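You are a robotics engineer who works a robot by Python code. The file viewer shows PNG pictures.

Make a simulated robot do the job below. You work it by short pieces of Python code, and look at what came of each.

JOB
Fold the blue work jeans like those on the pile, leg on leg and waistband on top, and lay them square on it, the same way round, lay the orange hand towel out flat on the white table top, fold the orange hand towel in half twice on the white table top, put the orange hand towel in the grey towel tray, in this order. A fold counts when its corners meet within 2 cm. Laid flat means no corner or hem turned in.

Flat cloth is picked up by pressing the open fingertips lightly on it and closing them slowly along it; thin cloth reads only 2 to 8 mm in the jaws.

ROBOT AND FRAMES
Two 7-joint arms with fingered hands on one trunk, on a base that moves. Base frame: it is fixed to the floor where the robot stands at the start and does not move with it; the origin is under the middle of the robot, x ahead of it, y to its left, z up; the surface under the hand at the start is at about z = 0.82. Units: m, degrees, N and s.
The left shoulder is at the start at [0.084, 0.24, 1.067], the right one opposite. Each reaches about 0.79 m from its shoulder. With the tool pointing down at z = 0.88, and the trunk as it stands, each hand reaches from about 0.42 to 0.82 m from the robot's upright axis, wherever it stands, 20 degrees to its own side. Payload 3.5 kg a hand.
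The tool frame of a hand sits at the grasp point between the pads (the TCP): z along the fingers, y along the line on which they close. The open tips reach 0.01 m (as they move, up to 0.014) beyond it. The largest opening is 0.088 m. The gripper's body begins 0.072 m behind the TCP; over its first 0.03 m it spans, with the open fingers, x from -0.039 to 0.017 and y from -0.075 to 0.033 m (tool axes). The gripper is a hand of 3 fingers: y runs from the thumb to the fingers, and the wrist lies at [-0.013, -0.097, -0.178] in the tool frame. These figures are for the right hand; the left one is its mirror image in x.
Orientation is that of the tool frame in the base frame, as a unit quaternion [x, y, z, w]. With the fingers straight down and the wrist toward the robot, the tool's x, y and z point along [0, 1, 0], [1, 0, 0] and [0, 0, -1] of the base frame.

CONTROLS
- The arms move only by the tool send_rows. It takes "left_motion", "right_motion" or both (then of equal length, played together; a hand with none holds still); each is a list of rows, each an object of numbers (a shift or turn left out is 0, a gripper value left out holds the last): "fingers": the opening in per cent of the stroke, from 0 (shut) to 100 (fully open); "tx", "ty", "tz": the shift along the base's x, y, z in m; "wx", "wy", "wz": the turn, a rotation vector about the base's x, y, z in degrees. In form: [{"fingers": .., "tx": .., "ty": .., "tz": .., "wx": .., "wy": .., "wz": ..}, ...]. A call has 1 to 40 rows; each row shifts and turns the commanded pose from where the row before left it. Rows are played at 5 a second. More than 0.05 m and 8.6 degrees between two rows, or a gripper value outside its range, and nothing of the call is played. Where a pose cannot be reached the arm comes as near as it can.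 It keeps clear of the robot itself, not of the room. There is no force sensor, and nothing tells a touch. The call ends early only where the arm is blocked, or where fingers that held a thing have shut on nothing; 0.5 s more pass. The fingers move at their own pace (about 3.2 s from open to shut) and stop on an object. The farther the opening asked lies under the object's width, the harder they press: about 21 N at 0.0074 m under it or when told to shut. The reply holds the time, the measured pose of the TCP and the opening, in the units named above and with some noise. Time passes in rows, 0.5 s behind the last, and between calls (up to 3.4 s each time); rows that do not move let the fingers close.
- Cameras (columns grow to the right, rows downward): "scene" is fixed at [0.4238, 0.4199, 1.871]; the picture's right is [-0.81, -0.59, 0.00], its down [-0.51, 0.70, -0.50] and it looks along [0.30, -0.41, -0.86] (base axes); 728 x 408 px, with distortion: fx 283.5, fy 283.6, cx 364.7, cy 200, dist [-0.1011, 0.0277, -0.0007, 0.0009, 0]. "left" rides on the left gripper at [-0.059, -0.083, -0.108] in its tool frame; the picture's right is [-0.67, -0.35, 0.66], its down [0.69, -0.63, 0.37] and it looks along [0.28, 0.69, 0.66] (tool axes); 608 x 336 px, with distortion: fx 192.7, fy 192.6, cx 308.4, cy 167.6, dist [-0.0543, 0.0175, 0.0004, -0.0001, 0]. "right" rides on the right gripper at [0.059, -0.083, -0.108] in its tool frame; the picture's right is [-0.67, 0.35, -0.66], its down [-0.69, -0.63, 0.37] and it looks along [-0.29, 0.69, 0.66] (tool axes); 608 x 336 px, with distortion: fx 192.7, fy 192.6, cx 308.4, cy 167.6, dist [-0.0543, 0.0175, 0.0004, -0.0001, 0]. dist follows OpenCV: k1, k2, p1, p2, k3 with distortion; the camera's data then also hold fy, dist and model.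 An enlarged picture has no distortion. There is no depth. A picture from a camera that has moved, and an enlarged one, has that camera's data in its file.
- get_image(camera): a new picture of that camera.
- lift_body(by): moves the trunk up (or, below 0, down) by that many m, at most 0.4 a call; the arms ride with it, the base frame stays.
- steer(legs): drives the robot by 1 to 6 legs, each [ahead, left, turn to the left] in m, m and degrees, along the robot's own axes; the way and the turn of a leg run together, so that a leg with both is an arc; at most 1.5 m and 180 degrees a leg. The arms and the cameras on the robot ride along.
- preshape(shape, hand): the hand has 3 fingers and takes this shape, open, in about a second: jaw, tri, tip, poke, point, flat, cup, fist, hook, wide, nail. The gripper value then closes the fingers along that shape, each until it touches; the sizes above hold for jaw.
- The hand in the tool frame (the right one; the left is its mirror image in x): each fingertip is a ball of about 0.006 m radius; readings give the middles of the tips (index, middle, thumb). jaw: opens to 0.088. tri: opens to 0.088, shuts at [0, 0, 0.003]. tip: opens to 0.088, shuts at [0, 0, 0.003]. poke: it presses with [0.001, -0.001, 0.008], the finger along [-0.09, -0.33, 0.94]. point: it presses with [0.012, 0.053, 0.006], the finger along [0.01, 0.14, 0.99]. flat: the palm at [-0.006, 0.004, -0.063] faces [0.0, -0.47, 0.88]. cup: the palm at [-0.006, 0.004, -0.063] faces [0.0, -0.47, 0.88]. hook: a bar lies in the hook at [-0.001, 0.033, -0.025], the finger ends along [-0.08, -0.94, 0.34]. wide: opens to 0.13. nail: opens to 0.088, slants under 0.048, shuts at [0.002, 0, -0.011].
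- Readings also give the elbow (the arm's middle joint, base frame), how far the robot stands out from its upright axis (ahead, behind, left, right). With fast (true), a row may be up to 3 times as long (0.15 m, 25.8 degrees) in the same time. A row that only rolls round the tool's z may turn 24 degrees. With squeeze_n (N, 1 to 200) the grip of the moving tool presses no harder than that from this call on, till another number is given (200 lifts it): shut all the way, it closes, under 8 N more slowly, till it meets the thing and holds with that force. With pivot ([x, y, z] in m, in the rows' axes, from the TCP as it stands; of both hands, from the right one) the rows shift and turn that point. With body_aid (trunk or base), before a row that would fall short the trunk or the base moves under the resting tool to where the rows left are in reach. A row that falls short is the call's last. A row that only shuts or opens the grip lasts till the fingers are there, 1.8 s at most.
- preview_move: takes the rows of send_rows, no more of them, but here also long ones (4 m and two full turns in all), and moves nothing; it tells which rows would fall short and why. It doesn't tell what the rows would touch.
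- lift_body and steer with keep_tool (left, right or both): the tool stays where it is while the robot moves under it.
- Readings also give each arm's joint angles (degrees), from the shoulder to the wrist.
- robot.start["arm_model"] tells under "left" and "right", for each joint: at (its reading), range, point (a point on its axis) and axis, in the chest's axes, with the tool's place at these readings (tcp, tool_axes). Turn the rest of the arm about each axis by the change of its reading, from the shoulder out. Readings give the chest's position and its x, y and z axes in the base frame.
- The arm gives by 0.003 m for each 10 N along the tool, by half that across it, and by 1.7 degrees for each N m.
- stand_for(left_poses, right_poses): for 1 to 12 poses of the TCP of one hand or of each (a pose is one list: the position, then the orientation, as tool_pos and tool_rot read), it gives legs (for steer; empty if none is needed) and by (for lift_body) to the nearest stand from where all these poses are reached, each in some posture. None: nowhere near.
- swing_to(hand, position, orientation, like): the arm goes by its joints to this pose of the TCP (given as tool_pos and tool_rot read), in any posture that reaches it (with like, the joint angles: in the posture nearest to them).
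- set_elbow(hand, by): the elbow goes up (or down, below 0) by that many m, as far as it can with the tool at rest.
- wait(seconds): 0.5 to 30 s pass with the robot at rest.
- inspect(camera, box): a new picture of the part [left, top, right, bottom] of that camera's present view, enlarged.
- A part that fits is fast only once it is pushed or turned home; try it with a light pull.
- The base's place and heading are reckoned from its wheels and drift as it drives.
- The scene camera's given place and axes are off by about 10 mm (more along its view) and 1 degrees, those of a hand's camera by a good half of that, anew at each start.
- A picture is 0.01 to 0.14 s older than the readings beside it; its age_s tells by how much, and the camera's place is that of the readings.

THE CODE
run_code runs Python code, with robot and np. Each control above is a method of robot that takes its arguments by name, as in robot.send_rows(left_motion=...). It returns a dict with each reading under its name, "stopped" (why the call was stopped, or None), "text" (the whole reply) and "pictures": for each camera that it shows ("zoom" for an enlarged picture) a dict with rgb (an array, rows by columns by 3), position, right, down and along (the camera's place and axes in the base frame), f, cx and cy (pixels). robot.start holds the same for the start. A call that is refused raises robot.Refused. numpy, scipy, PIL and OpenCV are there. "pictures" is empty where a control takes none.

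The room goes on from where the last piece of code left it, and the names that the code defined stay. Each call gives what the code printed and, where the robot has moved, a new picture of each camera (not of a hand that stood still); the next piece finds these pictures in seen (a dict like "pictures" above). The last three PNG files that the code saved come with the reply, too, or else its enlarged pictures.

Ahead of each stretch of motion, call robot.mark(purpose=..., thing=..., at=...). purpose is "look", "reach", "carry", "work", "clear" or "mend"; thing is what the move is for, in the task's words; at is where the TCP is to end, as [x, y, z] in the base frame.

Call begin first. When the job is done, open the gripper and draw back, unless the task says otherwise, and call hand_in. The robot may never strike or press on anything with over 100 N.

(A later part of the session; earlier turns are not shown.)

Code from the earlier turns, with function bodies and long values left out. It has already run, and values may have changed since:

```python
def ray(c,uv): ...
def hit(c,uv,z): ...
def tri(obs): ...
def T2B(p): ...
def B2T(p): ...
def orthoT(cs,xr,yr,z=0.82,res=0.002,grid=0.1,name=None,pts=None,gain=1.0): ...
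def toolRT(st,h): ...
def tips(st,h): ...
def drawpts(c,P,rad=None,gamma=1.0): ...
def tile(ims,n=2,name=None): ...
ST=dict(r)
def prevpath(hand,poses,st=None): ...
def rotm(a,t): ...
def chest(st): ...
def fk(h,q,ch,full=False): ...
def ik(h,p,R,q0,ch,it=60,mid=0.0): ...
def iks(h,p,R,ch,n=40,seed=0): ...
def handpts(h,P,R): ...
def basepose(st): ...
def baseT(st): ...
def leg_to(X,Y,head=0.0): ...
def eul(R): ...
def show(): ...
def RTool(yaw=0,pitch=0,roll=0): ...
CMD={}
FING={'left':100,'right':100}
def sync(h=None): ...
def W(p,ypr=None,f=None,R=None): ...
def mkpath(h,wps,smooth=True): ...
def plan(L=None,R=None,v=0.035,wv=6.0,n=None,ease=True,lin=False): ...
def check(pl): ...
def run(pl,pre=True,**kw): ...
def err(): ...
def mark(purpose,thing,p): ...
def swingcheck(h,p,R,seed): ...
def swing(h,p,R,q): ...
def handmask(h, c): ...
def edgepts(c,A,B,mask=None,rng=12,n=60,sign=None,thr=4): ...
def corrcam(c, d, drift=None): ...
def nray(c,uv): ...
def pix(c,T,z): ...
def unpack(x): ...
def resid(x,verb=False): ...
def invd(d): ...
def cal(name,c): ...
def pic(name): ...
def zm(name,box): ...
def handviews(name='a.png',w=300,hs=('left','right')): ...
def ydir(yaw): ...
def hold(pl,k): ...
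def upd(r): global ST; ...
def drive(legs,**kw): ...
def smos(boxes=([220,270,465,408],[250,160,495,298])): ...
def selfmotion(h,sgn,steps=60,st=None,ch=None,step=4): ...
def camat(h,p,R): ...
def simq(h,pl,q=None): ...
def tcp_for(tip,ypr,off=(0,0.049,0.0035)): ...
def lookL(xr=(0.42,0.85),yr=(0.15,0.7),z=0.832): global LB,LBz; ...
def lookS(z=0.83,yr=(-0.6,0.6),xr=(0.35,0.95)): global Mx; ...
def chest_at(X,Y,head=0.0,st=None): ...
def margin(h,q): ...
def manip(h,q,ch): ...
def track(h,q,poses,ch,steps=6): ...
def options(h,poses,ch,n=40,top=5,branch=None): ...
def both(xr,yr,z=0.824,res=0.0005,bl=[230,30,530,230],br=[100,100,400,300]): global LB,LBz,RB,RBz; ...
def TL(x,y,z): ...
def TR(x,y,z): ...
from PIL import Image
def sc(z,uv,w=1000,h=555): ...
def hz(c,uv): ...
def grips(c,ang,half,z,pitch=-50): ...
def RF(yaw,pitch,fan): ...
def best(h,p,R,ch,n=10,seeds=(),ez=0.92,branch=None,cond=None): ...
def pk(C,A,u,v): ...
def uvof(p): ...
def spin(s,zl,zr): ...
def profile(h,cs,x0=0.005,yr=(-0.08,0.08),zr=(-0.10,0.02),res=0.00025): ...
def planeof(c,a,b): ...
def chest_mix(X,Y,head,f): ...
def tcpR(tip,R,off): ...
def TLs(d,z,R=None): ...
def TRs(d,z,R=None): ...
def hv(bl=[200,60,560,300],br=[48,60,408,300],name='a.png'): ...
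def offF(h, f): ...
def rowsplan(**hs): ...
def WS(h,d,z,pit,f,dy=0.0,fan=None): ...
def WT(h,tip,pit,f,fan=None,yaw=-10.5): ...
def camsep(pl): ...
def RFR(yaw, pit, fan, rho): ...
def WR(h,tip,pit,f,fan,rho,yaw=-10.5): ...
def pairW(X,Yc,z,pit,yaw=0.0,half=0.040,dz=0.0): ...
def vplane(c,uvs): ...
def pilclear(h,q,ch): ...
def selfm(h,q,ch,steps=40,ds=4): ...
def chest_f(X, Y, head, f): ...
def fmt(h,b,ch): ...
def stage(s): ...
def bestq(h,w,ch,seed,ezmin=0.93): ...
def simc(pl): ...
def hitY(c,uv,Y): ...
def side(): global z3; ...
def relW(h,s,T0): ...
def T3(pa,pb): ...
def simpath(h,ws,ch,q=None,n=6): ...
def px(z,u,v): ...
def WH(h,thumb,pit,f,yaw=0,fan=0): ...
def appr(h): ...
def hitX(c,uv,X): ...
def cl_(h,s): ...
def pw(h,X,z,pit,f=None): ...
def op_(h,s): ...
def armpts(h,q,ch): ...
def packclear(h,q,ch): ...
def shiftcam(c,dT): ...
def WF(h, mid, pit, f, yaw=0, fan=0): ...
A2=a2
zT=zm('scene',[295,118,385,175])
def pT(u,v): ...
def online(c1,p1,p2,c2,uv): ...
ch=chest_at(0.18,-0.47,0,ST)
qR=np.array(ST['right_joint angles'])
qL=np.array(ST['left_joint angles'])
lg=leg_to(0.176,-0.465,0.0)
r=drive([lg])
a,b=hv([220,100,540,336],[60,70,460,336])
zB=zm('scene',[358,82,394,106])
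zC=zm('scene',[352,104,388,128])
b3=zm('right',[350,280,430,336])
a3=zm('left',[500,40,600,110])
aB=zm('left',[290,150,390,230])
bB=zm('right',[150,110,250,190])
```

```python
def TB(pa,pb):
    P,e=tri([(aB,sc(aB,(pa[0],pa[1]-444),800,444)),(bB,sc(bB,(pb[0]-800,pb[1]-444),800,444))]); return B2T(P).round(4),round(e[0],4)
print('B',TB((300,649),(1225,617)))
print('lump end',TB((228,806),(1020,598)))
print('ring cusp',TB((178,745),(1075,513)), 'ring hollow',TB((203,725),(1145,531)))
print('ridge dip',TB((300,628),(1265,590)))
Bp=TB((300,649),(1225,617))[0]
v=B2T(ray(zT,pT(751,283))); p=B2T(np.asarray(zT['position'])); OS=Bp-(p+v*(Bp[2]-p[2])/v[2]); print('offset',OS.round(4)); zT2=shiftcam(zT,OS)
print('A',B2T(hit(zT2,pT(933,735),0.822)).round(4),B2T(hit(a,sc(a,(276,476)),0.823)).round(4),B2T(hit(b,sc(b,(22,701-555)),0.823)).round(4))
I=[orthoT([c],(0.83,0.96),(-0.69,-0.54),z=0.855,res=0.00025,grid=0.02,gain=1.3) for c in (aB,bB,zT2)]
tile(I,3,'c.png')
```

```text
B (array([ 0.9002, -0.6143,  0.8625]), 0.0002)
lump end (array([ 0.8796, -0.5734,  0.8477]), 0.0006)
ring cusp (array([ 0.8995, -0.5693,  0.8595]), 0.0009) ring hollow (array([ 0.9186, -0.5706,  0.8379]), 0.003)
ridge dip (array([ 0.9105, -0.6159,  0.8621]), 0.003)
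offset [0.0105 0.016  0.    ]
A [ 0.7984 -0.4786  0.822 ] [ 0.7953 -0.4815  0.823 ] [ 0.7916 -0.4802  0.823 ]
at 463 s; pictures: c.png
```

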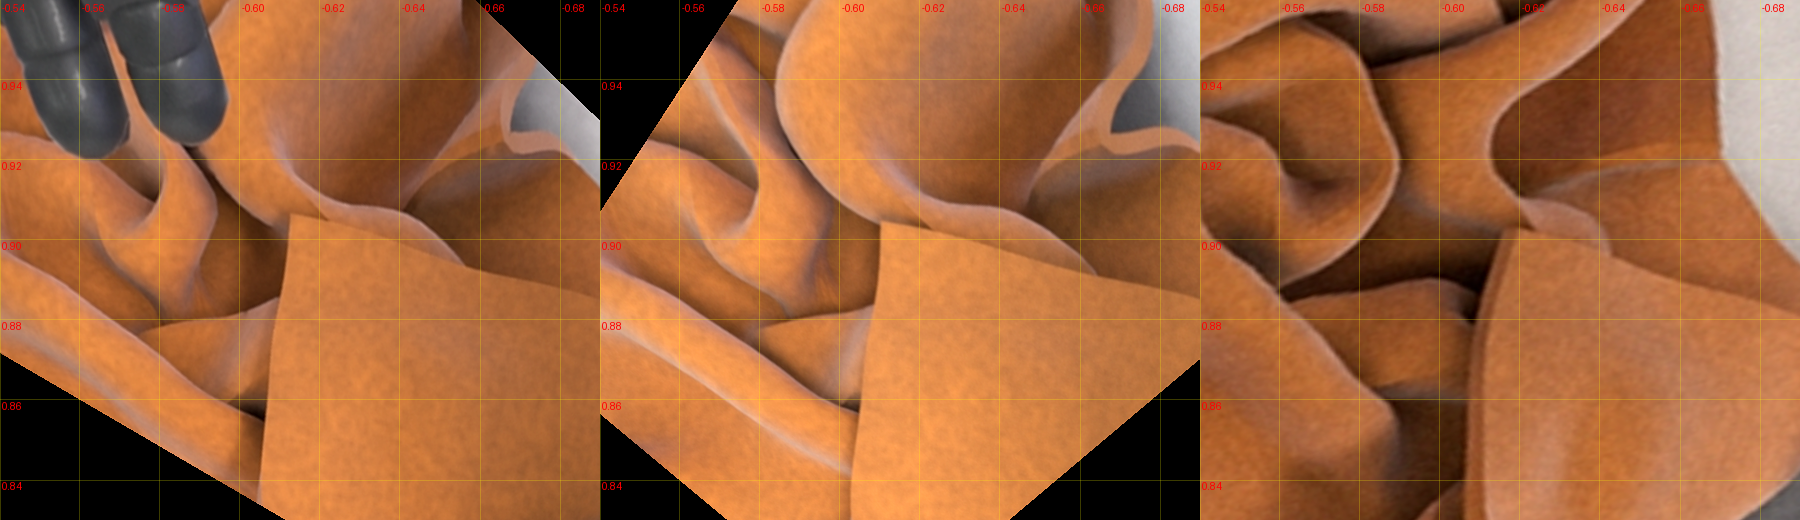

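```python
yB,pB,fB=78,-35,-24
def WB(mid,f,pit=pB): return WF('right',mid,pit,f,yB,fB)
def WLt(thumb,pit,f,yaw=-20): return WH('left',thumb,pit,f,yaw,0)
Rr=[W([0.85,-0.69,0.985],R=RF(35,-14,-4),f=44),WB([0.880,-0.580,0.895],44)]
Ll=[W([0.80,-0.545,0.94],R=RF(-8,4,-7),f=52),WLt([0.773,-0.494,0.858],6,52)]
pl=plan(L=Ll,R=Rr,v=0.03,wv=7)
print(len(pl['left']['rows']),check(pl),camsep(pl)); 
for h in pl: print(h,simq(h,pl)[-1])
print(simpath('right',[WB([0.880,-0.580,0.895],44),WB([0.880,-0.622,0.843],44),WB([0.880,-0.622,0.872],0)],chest(ST),simq('right',pl)[-1][0]))
p,R=pl['right']['p'][-1],pl['right']['R'][-1]
print([B2T(p+R@np.array(o)).round(3) for o in ([0.005,0.025,0.003],[-0.009,0.025,0.003],[0,-0.026,0.003])])
```

```text
17 ['every row is in reach'] [0.085, 0.09, 0.097, 0.104, 0.111, 0.117, 0.123, 0.125, 0.127, 0.128, 0.129, 0.129, 0.128, 0.127, 0.126, 0.125, 0.124]
left (array([ 94.,  27., -90.,  74.,  65., -55.,  82.]), array([ 0.56, -0.22,  1.12]), np.float64(0.173), np.float64(0.0))
right (array([ 84.,  14., -27.,  35.,  65., -99., -37.]), array([ 0.55, -0.67,  1.07]), np.float64(0.235), np.float64(0.0001))
[(array([ 84.,  14., -27.,  35.,  65., -99., -37.]), 'elb', array([ 0.55, -0.67,  1.07]), 'm', 33, 'pil', 0.465, 'e', 0.0), (array([ 77.,  17., -28.,  38.,  63., -93., -42.]), 'elb', array([ 0.54, -0.7 ,  1.04]), 'm', 35, 'pil', 0.454, 'e', 0.0001), (array([ 81.,  16., -28.,  35.,  63., -94., -41.]), 'elb', array([ 0.55, -0.69,  1.06]), 'm', 32, 'pil', 0.46, 'e', 0.0)]
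[array([ 0.873, -0.581,  0.893]), array([ 0.887, -0.58 ,  0.897]), array([ 0.869, -0.621,  0.923])]
at 463 s; pictures: scene
```

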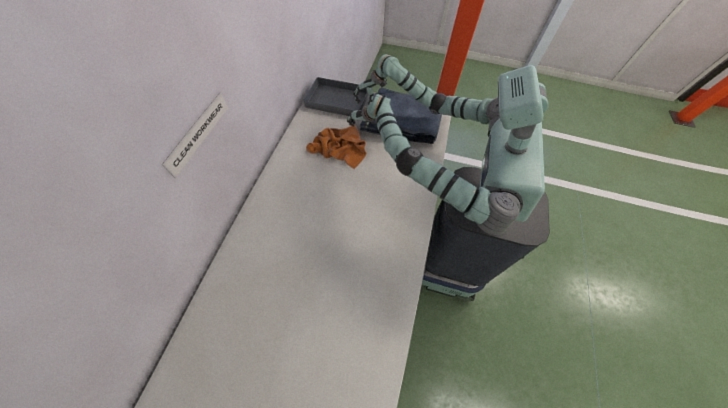

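```python
def handpts(h,p,R,f):
    s=1 if h=='right' else -1; y=0.0066+0.0434*f/100
    P=[([0,y,0.0],0.013),([0,y+0.010,-0.022],0.015),([0,0.018+0.045*f/100*0.8+0.012,-0.045],0.016),([-0.003,0.025,-0.075],0.02),([-0.008,0.003,-0.095],0.028),([-0.01,-0.03,-0.09],0.03),
       ([0,-y,0.0],0.007),([-0.003,-y-0.008,-0.025],0.01),([-0.006,-0.04,-0.055],0.016),([-0.013,-0.05,-0.125],0.042),([-0.013,-0.097,-0.178],0.05),([0.059,-0.083,-0.108],0.026)]
    return np.array([p+R@(np.array(a)*[s,1,1]) for a,_ in P]),np.array([r for _,r in P])
def handgap(pl):
    out=[]
    for k in range(len(next(iter(pl.values()))['p'])):
        S=[]
        for h in ('left','right'):
            S.append(handpts(h,pl[h]['p'][k],pl[h]['R'][k],pl[h]['f'][k]) if h in pl else handpts(h,CMD[h][0],CMD[h][1],FING[h]))
        D=np.linalg.norm(S[0][0][:,None]-S[1][0][None],axis=2)-S[0][1][:,None]-S[1][1][None]
        out.append(round(float(D.min()),3))
    return out
print(handgap(pl))
for ll,rr in ((WLt([0.773,-0.494,0.825],6,52),WB([0.880,-0.60,0.85],44)),(WLt([0.773,-0.494,0.825],6,52),WB([0.880,-0.58,0.895],44)),(WH('left',[0.773,-0.494,0.858],6,52,-20,-15),WB([0.880,-0.58,0.895],44)),(WH('left',[0.773,-0.494,0.825],6,52,-20,-15),WB([0.880,-0.60,0.85],44))):
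    print(handgap(rowsplan(left=[ll],right=[rr])))
```

```text
[0.033, 0.038, 0.045, 0.052, 0.059, 0.065, 0.071, 0.073, 0.075, 0.065, 0.055, 0.044, 0.033, 0.022, 0.011, 0.003, -0.0]
[0.012]
[0.017]
[0.004]
[0.021]
at 463 s; pictures: none, as the robot has not moved
```

```python
Ll=[W([0.79,-0.525,0.94],R=RF(-8,6,-7),f=52),WLt([0.748,-0.468,0.858],12,52)]
pl=plan(L=Ll,R=Rr,v=0.03,wv=7)
print(len(pl['left']['rows']),check(pl),min(handgap(pl)))
if min(handgap(pl))>0.025:
    mark('reach','orange hand towel',B2T(pl['right']['p'][-1]))
    r=run(pl); show()
    a,b=hv([300,40,560,220],[190,120,400,270]); side()
    zB=zm('scene',[358,82,394,106]); zT=zm('scene',[315,128,375,168])
    tile([drawpts(z,[],gamma=0.6).resize((800,450),Image.LANCZOS) for z in (zB,zT)],2,'c.png')
```

```text
17 ['every row is in reach'] 0.035
t 467.3 base (array([ 0.1712, -0.4611]), np.float64(0.2)) chest z 1.1285
left [ 0.7745 -0.477   0.8661] ypr [-20.1  12.1  -0.3] gap 0.0439 q [91, 35, -90, 90, 51, -60, 98] elb [ 0.55 -0.17  1.12] 
    tips [[-0.0056, 0.0285, 0.0045], [0.0089, 0.028, 0.003], [0.0, -0.0295, 0.0027]]
right [ 0.8724 -0.5982  0.911 ] ypr [ 92.3 -37.3 -19.6] gap 0.0397 q [82, 15, -26, 40, 66, -102, -35] elb [ 0.55 -0.68  1.07] 
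    tips [[0.0045, 0.0257, 0.0027], [-0.0102, 0.0261, 0.003], [0.0002, -0.0257, 0.0017]]
at 467 s; pictures: scene, right, left, a.png, b.png, c.png
```

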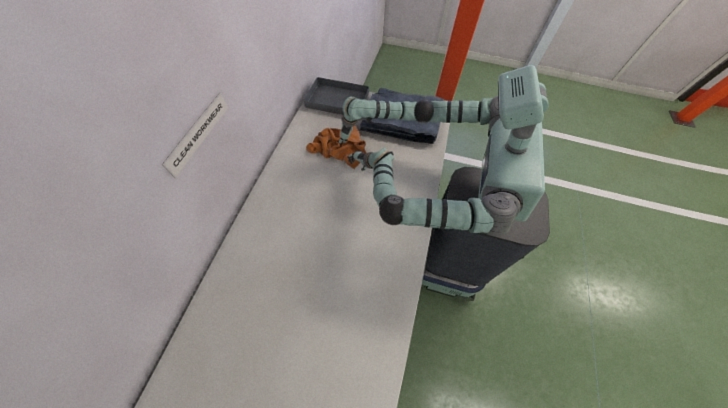

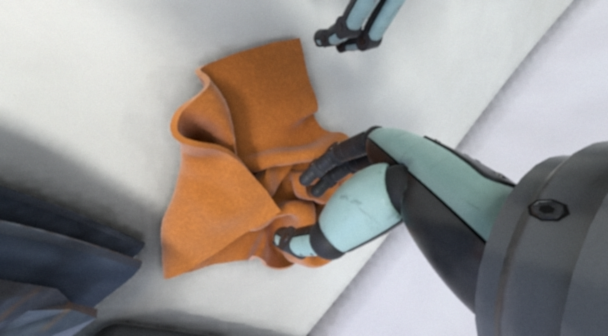

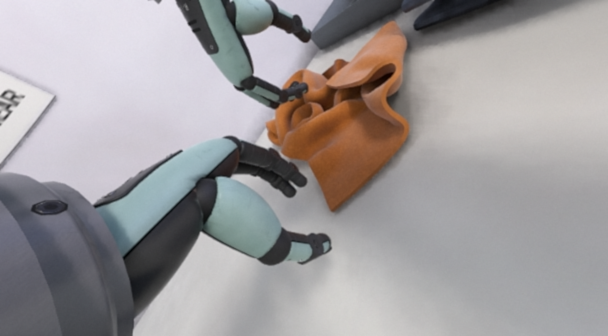

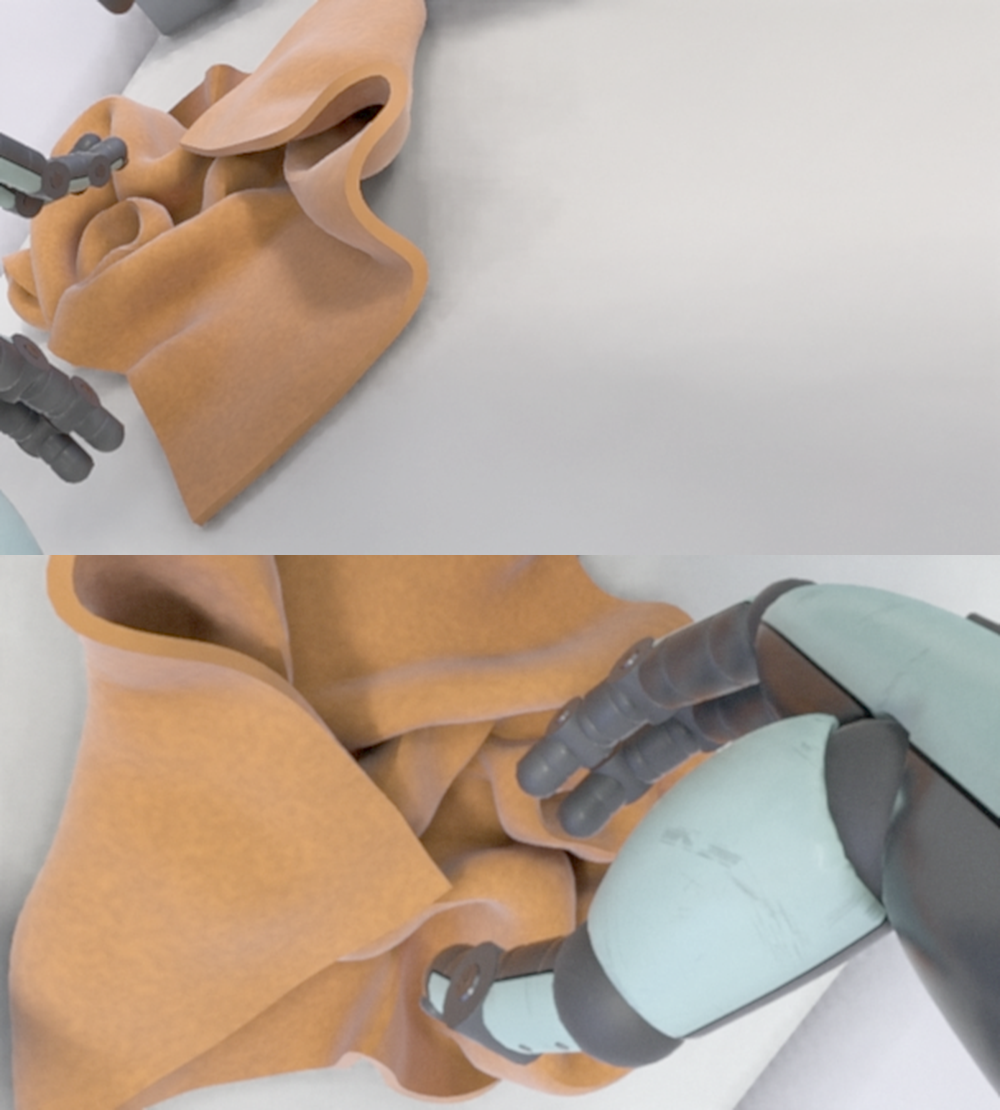

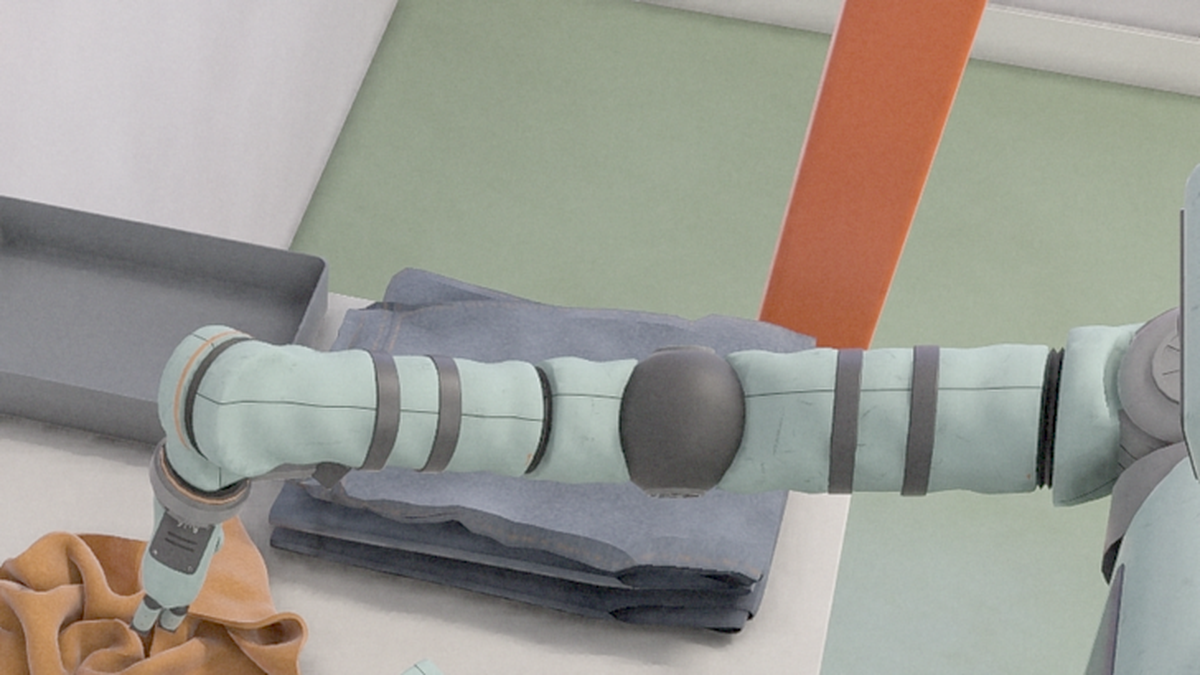

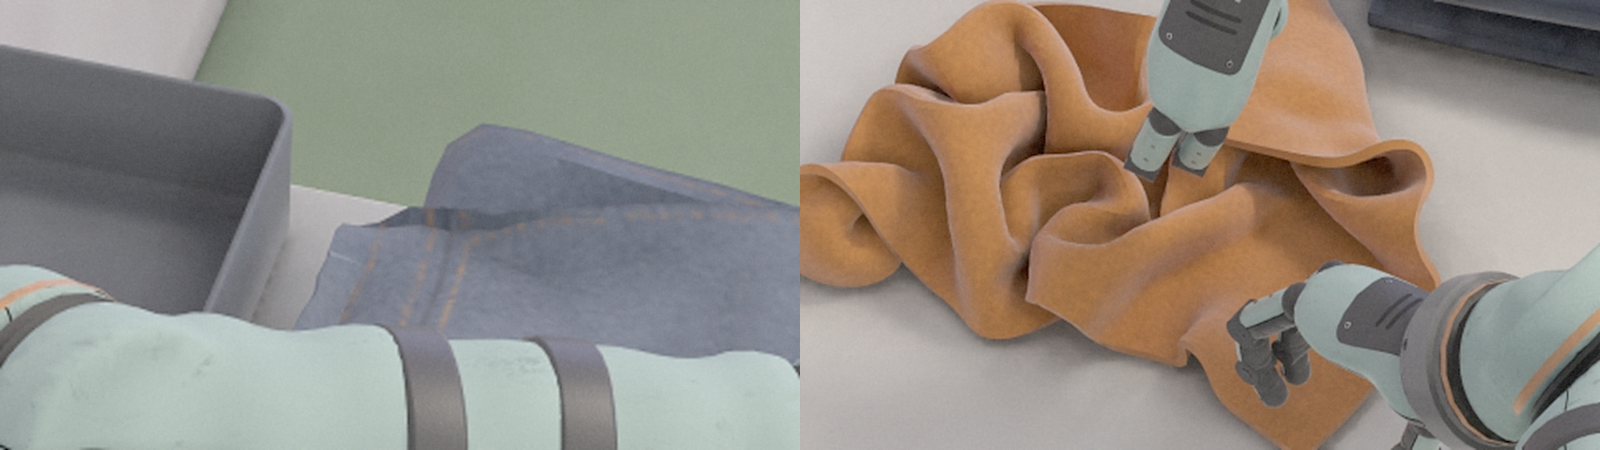

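```python
def reld(obs,P0):
    A=np.zeros((3,3));bb=np.zeros(3)
    for c,u,l in obs:
        p=np.asarray(c['position']); r_=np.linalg.norm(T2B(P0)-p); vu=ray(c,u); vl=ray(c,l); M=np.eye(3)-np.outer(vl,vl)
        A+=M; bb+=M@(-vu*r_)
    d=np.linalg.solve(A,bb); return B2T(d).round(4),round(float(np.linalg.norm(d)),4)
for lo in ((357,226),(365,225),(345,230)):
    print(reld([(A2,sc(A2,(416,337)),sc(A2,(494,330))),(b3,sc(b3,(358,213),800,444),sc(b3,(362,236),800,444)),(zB,px(zB,342,224),px(zB,*lo))],[0.835,-0.915,0.908]))
print('B',T3((182,141),(452,886)))
for uv in ((420,838),(385,795),(355,756)): print('hem',online(a,sc(a,(182,141)),sc(a,(262,140)),b,sc(b,(uv[0],uv[1]-555))).round(4))
print('lump top',T3((218,158),(425,832)))
print(B2T(tips(ST,'right')).round(4))
cr=pic('right'); aA=zm('left',[300,150,380,230]); bA=zm('right',[240,20,330,90])
print('A',B2T(hit(a,sc(a,(196,517)),0.8225)).round(4),B2T(hit(a,sc(a,(201,525)),0.818)).round(4),'hem',B2T(hit(a,sc(a,(330,412)),0.818)).round(4),'long',B2T(hit(a,sc(a,(150,420)),0.8225)).round(4))
tile([drawpts(z,[],gamma=0.6).resize((800,444),Image.LANCZOS) for z in (aA,bA)],2,'c.png')
```

```text
(array([-0.0018, -0.0073, -0.0054]), 0.0092)
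(array([-0.0042, -0.0041, -0.0015]), 0.006)
(array([ 0.0022, -0.0126, -0.0122]), 0.0176)
B (array([ 0.9028, -0.6145,  0.8588]), array([0.0005, 0.0005]))
hem [ 0.8822 -0.6111  0.8597]
hem [ 0.865  -0.6093  0.8595]
hem [ 0.851  -0.6075  0.8598]
lump top (array([ 0.8883, -0.6117,  0.8474]), array([0.0026, 0.0026]))
[[ 0.8733 -0.5794  0.8928]
 [ 0.8873 -0.5786  0.8973]
 [ 0.8683 -0.6199  0.9243]]
A [ 0.798  -0.4826  0.8225] [ 0.7987 -0.4811  0.818 ] hem [ 0.779  -0.5339  0.818 ] long [ 0.8524 -0.5003  0.8225]
at 467 s; pictures: c.png
```

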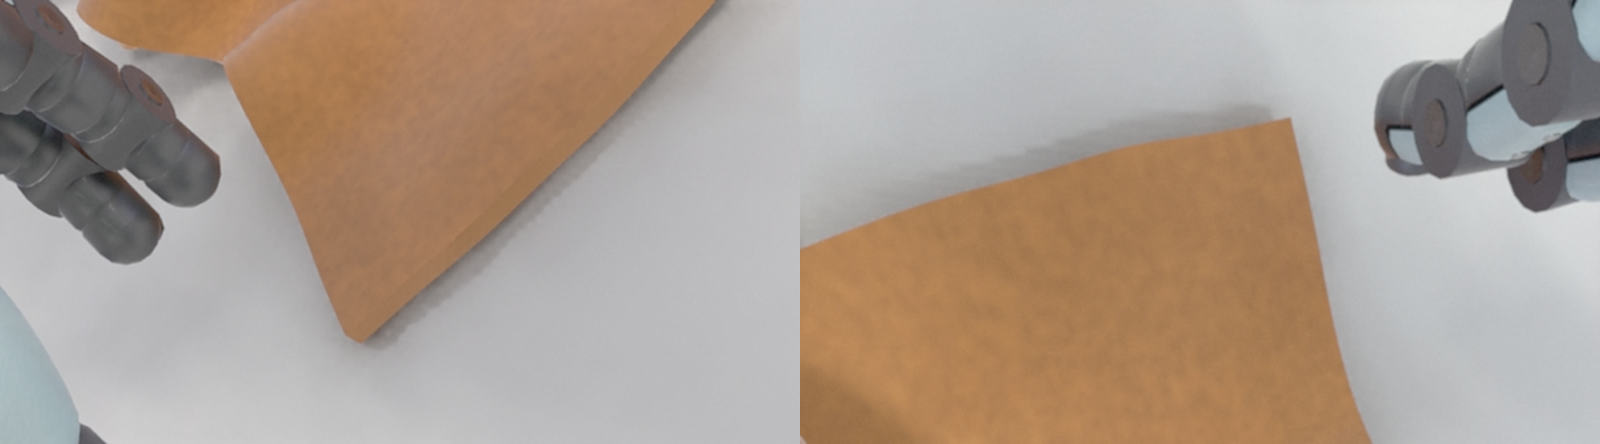

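```python
pl=plan(R=[WB([0.887,-0.591,0.870],46),WB([0.890,-0.602,0.850],46),WB([0.891,-0.615,0.8445],46),WB([0.891,-0.626,0.845],46)],v=0.012,n=9)
print(check(pl),min(handgap(pl)))
mark('reach','orange hand towel',B2T(pl['right']['p'][-1]))
r=run(pl); show(); err()
a,b=hv([290,30,420,130],[190,120,400,270])
zT=zm('scene',[315,128,375,168]); drawpts(zT,[],gamma=0.7).resize((1000,562),Image.LANCZOS).save('c.png')
```

```text
['every row is in reach'] 0.037
t 469.5 base (array([ 0.1712, -0.4611]), np.float64(0.2)) chest z 1.1285
left [ 0.7748 -0.4773  0.8665] ypr [-20.1  12.1  -0.3] gap 0.0439 q [91, 35, -90, 90, 51, -60, 97] elb [ 0.55 -0.17  1.12] 
    tips [[-0.0056, 0.0285, 0.0045], [0.0089, 0.028, 0.003], [0.0, -0.0295, 0.0027]]
right [ 0.8837 -0.645   0.8613] ypr [ 92.4 -37.4 -19.6] gap 0.0403 q [80, 17, -27, 33, 63, -91, -46] elb [ 0.55 -0.69  1.06] 
    tips [[0.0045, 0.0257, 0.0027], [-0.0102, 0.0261, 0.003], [-0.0001, -0.027, 0.0026]]
left meas-cmd mm [ 0.3  0.3 -0. ]
right meas-cmd mm [-0.2  0.5  0. ]
at 469 s; pictures: scene, right, a.png, c.png
```

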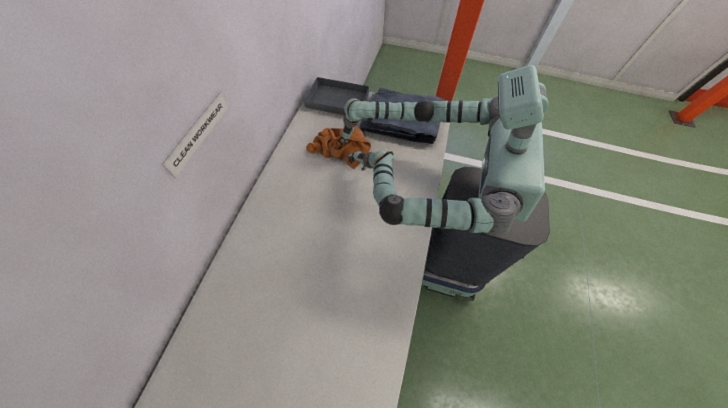

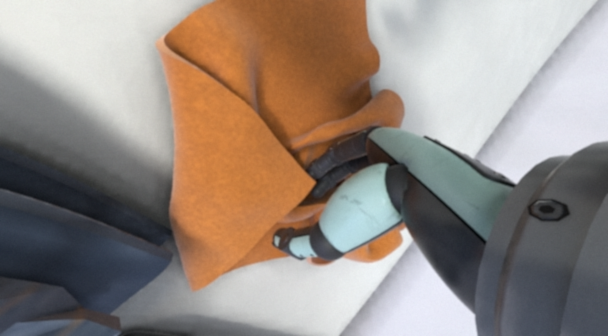

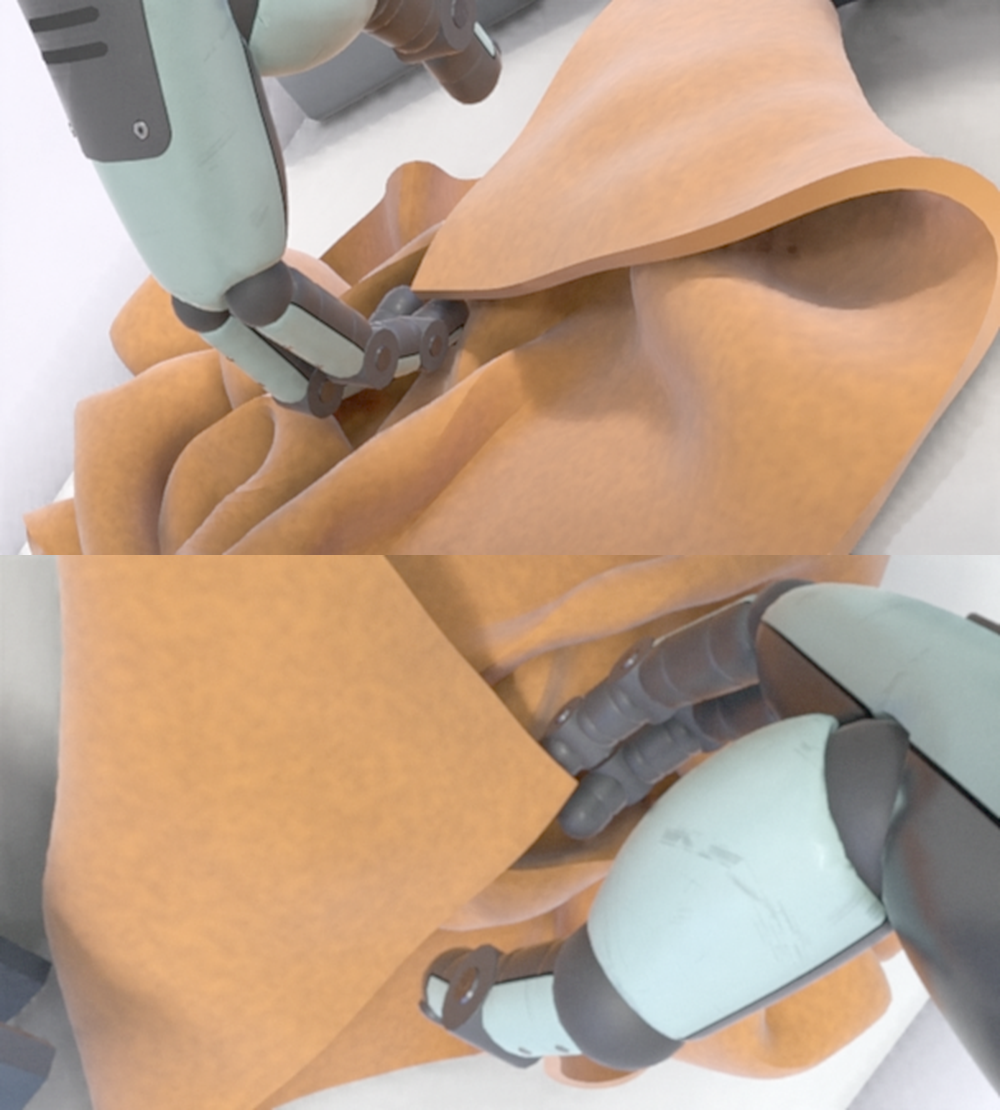

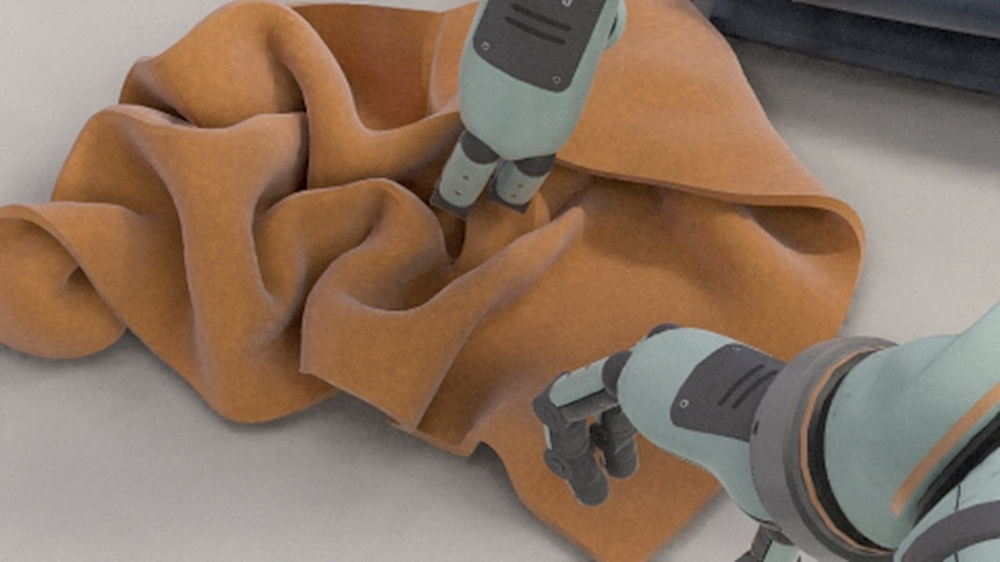

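```python
print('B',T3((414,287),(577,783)))
for uv in ((540,738),(497,685),(440,620)): print('hem',online(a,sc(a,(414,289)),sc(a,(560,283)),b,sc(b,(uv[0],uv[1]-555))).round(4))
for uv in ((540,838),(505,872)): print('long',online(a,sc(a,(414,287)),sc(a,(445,222)),b,sc(b,(uv[0],uv[1]-555))).round(4))
print(B2T(tips(ST,'right')).round(4))
print('long at z .858',[B2T(hit(b,sc(b,(u,v-555)),0.858)).round(3) for u,v in ((540,838),(505,872),(440,930))])
aa=zm('left',[300,130,420,230]); drawpts(aa,[],gamma=0.7).resize((1000,555),Image.LANCZOS).save('c.png')
```

```text
B (array([ 0.8841, -0.6227,  0.8537]), array([0.0006, 0.0006]))
hem [ 0.8696 -0.6229  0.851 ]
hem [ 0.854  -0.6228  0.8491]
hem [ 0.8365 -0.6233  0.8465]
long [ 0.8842 -0.6376  0.8567]
long [ 0.8807 -0.648   0.8602]
[[ 0.8847 -0.6262  0.8431]
 [ 0.8987 -0.6255  0.8476]
 [ 0.88   -0.6682  0.8748]]
long at z .858 [array([ 0.883, -0.638,  0.858]), array([ 0.883, -0.648,  0.858]), array([ 0.881, -0.665,  0.858])]
at 469 s; pictures: c.png
```

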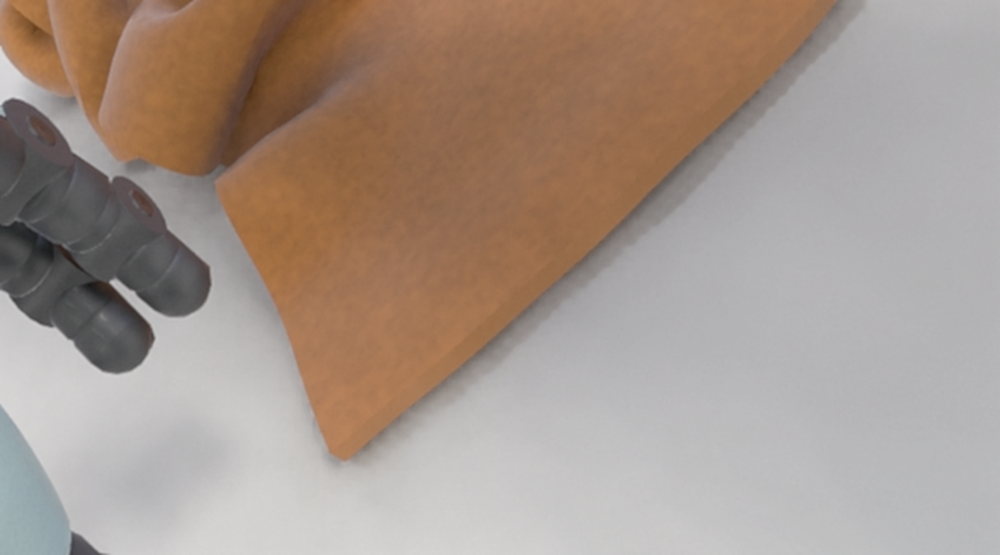

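```python
print([hitX(a,sc(a,uv),0.882).round(3).tolist() for uv in ((445,222),(500,160),(535,105),(570,45))])
def WBB(mid,f,yaw,pit,fan): return WF('right',mid,pit,f,yaw,fan)
pl=plan(R=[WBB([0.8895,-0.627,0.845],46,62,-29,-18),WBB([0.888,-0.628,0.8445],46,52,-17,-12)],wv=5)
print(len(pl['right']['rows']),check(pl),min(handgap(pl)),simq('right',pl)[-1])
for k in range(len(pl['right']['p'])):
    p,R=pl['right']['p'][k],pl['right']['R'][k]
    print([B2T(p+R@np.array(o)).round(3).tolist() for o in ([0.005,0.026,0.003],[-0.009,0.026,0.003],[0,-0.027,0.003])])
r=run(pl); show(); err()
a,b=hv([290,30,420,130],[190,120,400,270])
```

```text
[[0.882, -0.638, 0.858], [0.882, -0.659, 0.855], [0.882, -0.674, 0.855], [0.882, -0.691, 0.856]]
10 ['every row is in reach'] 0.067 (array([ 90.,  15., -18.,   4.,  65., -75., -34.]), array([ 0.56, -0.67,  1.11]), np.float64(0.183), np.float64(0.009))
[[0.884, -0.626, 0.843], [0.898, -0.626, 0.847], [0.879, -0.669, 0.874]]
[[0.884, -0.626, 0.843], [0.897, -0.627, 0.847], [0.877, -0.669, 0.874]]
[[0.884, -0.626, 0.843], [0.897, -0.627, 0.847], [0.873, -0.669, 0.873]]
[[0.883, -0.625, 0.843], [0.896, -0.628, 0.847], [0.87, -0.668, 0.871]]
[[0.883, -0.625, 0.843], [0.896, -0.629, 0.847], [0.867, -0.668, 0.87]]
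[[0.883, -0.625, 0.843], [0.895, -0.63, 0.847], [0.864, -0.668, 0.868]]
[[0.883, -0.624, 0.843], [0.895, -0.63, 0.847], [0.861, -0.668, 0.866]]
[[0.882, -0.624, 0.843], [0.894, -0.631, 0.846], [0.858, -0.667, 0.863]]
[[0.882, -0.624, 0.843], [0.894, -0.632, 0.846], [0.856, -0.667, 0.86]]
[[0.882, -0.624, 0.843], [0.894, -0.632, 0.846], [0.855, -0.667, 0.859]]
t 471.9 base (array([ 0.1712, -0.4611]), np.float64(0.2)) chest z 1.1285
left [ 0.7749 -0.4775  0.8665] ypr [-20.1  12.1  -0.3] gap 0.0439 q [91, 35, -90, 90, 51, -60, 97] elb [ 0.55 -0.17  1.12] 
    tips [[-0.0056, 0.0285, 0.0045], [0.0089, 0.028, 0.003], [0.0, -0.0295, 0.0027]]
right [ 0.8705 -0.6458  0.8542] ypr [ 55.4 -17.4 -11.5] gap 0.0403 q [75, 20, -18, 38, 66, -90, -16] elb [ 0.54 -0.72  1.04] 
    tips [[0.0045, 0.0257, 0.0027], [-0.0102, 0.0261, 0.003], [-0.0001, -0.027, 0.0026]]
left meas-cmd mm [ 0.4  0.1 -0. ]
right meas-cmd mm [-0.6 -0.1  0. ]
at 472 s; pictures: scene, right, a.png
```

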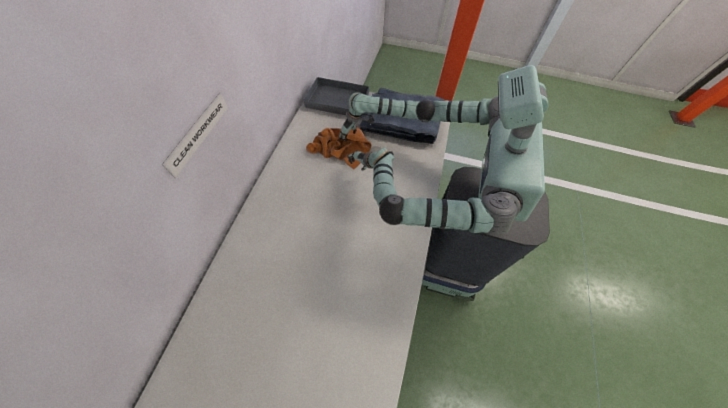

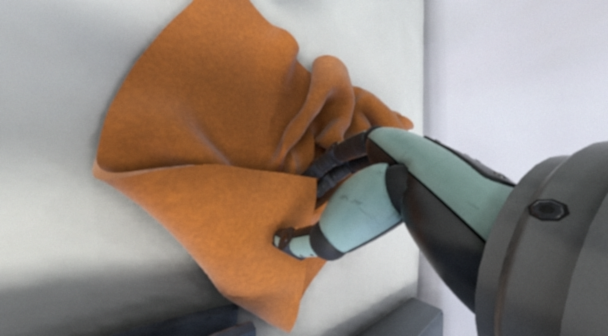

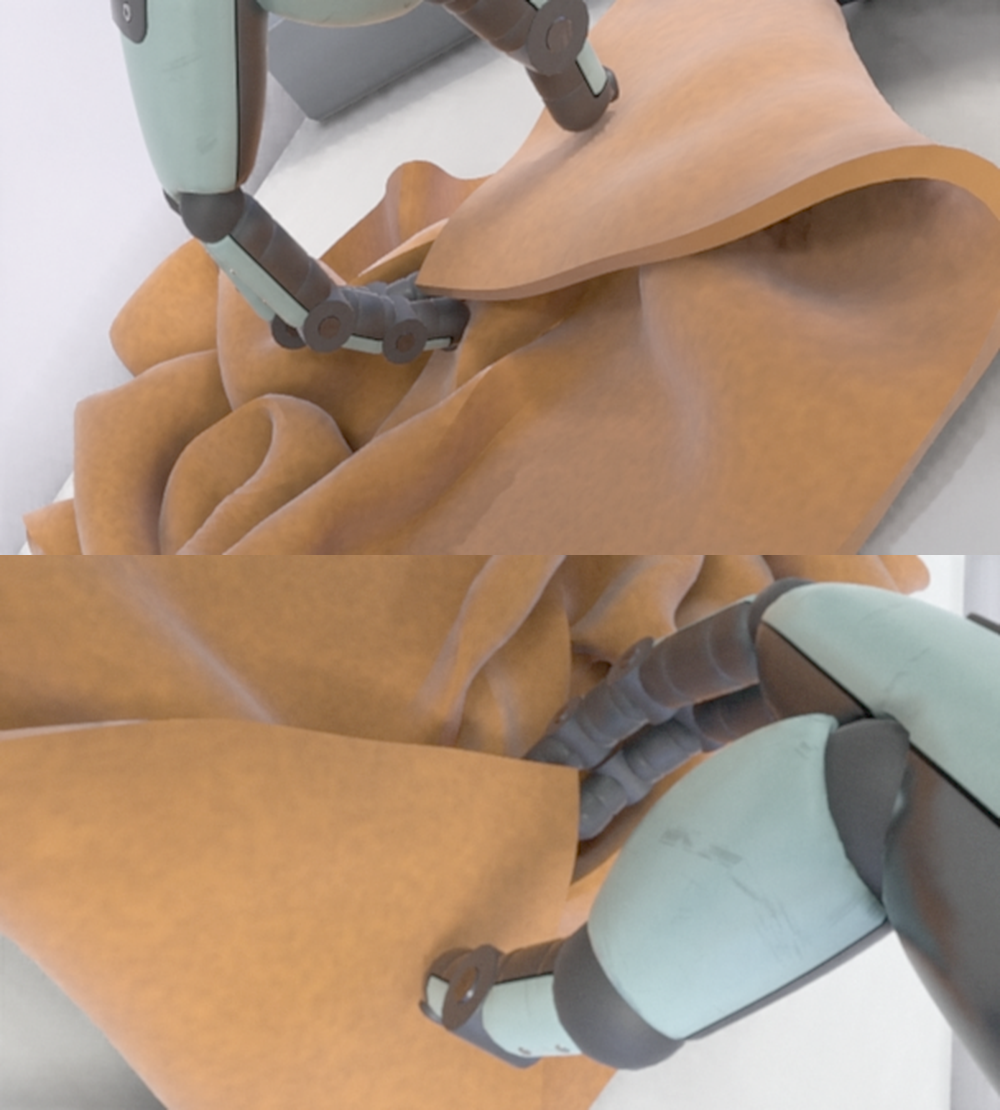

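```python
ss=np.linspace(0,1,12)[1:]
pl=hold(rowsplan(right=[WBB([0.888-0.004*s,-0.628-0.005*s,0.8445+0.011*s**1.3],46*(1-s),52,-17-3*s,-12) for s in ss]),3)
for k in (0,3,6,10):
    p,R,f=pl['right']['p'][k],pl['right']['R'][k],pl['right']['f'][k]
    print(B2T(p+R@np.array([0,-0.007-0.043*f/100,0.003])).round(3))
r=run(pl,squeeze_n=14); show(); err()
a,b=hv([290,30,420,130],[190,120,400,270])
```

```text
[ 0.857 -0.665  0.859]
[ 0.862 -0.658  0.859]
[ 0.868 -0.651  0.859]
[ 0.875 -0.642  0.859]
t 475.2 base (array([ 0.1712, -0.4611]), np.float64(0.2)) chest z 1.1279
left [ 0.7749 -0.4774  0.8665] ypr [-20.1  12.1  -0.3] gap 0.0439 q [91, 35, -90, 91, 51, -60, 97] elb [ 0.55 -0.17  1.12] 
    tips [[-0.0056, 0.0285, 0.0045], [0.0089, 0.028, 0.003], [0.0, -0.0295, 0.0027]]
right [ 0.8799 -0.6356  0.8593] ypr [ 56.1 -20.5 -11.4] gap 0.0055 q [85, 16, -22, 19, 66, -84, -23] elb [ 0.55 -0.68  1.08] 
    tips [[0.0039, 0.0079, 0.0023], [-0.0093, 0.0071, 0.002], [0.0011, -0.0038, 0.001]]
left meas-cmd mm [ 0.4  0.2 -0. ]
right meas-cmd mm [ 1.1 -0.2 -0.3]
at 475 s; pictures: scene, right, a.png
```

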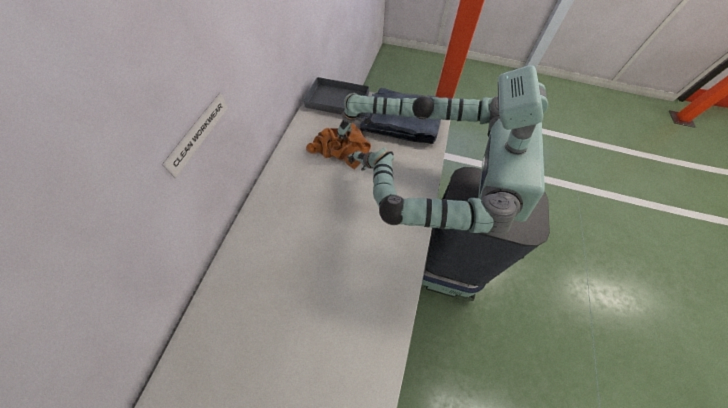

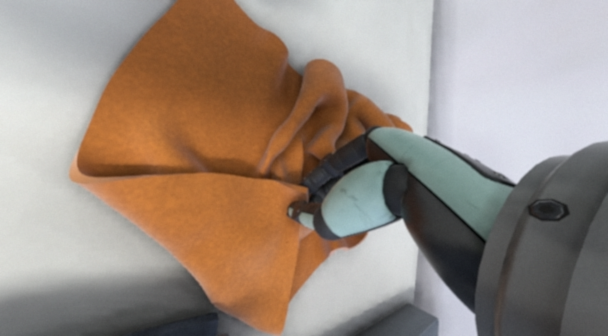

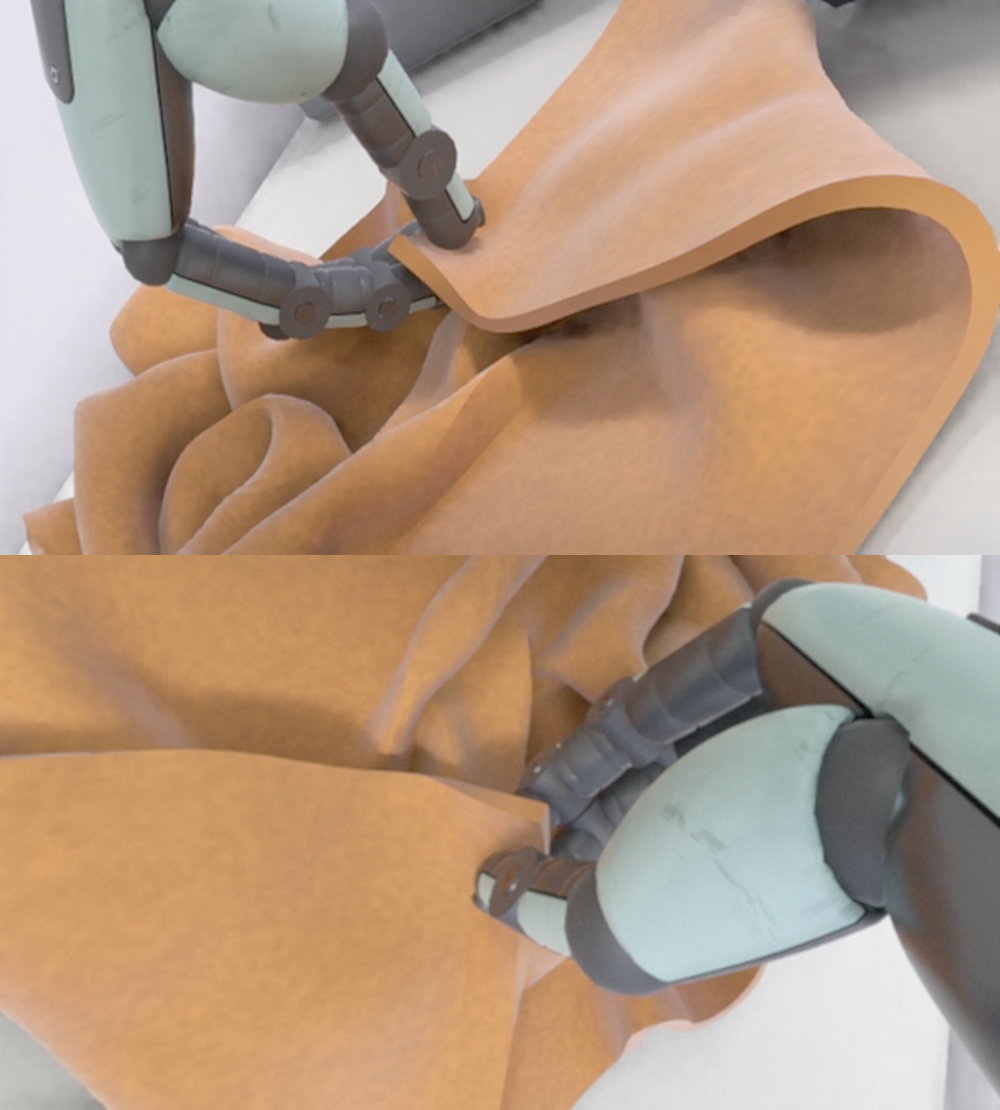

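```python
aa=zm('left',[300,130,420,230])
g=aa['rgb'].astype(int); m=(g[...,0]-g[...,2]>35)
vs,us=np.nonzero(m); k=np.argmax(vs); print(us[k],vs[k])
Ac=B2T(hit(aa,(us[k],vs[k]),0.818)); 
u2=us[vs==vs[k]-120].max(); Hc=B2T(hit(aa,(u2,vs[k]-120),0.818)); print(Ac.round(4),Hc.round(4))
u=(Hc-Ac)/np.linalg.norm(Hc-Ac); hy=np.degrees(np.arctan2(u[1],u[0])); yA=hy+90-35; d=np.array([np.cos(np.radians(yA)),np.sin(np.radians(yA)),0]); print(hy,yA)
TA=Ac+0.009*u-0.012*d; print(TA)
def WA(z,pit,f,sh=0): return WH('left',[TA[0]+sh*d[0],TA[1]+sh*d[1],z],pit,f,yA,0)
p,R=CMD['right']; pr=B2T(p)
pl=plan(L=[WA(0.848,6,48,-0.002),WA(0.8225,4,48)],R=[W(pr+[-0.004,-0.003,0.008],R=RF(50,-16,-10)),W(pr+[-0.008,-0.006,0.016],R=RF(48,-12,-8))],v=0.015,wv=6)
print(len(pl['left']['rows']),check(pl),min(handgap(pl)))
mark('reach','orange hand towel',B2T(pl['left']['p'][-1]))
r=run(pl); show(); err()
a,b=hv([240,130,400,270],[100,0,400,270])
```

```text
210 281
[ 0.7976 -0.4783  0.818 ] [ 0.7778 -0.5299  0.818 ]
-110.96968227608453 -55.96968227608453
[ 0.78768595 -0.47673323  0.818     ]
10 ['every row is in reach'] 0.064
t 477.7 base (array([ 0.1712, -0.4611]), np.float64(0.2)) chest z 1.1275
left [ 0.8029 -0.4996  0.8314] ypr [-55.9   3.8  -0.3] gap 0.0429 q [90, 26, -89, 58, 111, -36, -2] elb [ 0.55 -0.21  1.09] 
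    tips [[-0.0046, 0.0274, 0.0045], [0.009, 0.0274, 0.0032], [-0.0002, -0.0284, 0.0025]]
right [ 0.8693 -0.6414  0.8762] ypr [ 49.6 -12.1  -8. ] gap 0.0051 q [74, 22, -17, 43, 70, -92, -9] elb [ 0.54 -0.73  1.04] 
    tips [[0.0049, 0.0078, 0.0025], [-0.0095, 0.0064, 0.002], [0.0016, -0.004, 0.0009]]
left meas-cmd mm [-0.1 -0.1  4.5]
right meas-cmd mm [-1.6  0.1  0.6]
at 478 s; pictures: scene, right, left, a.png
```

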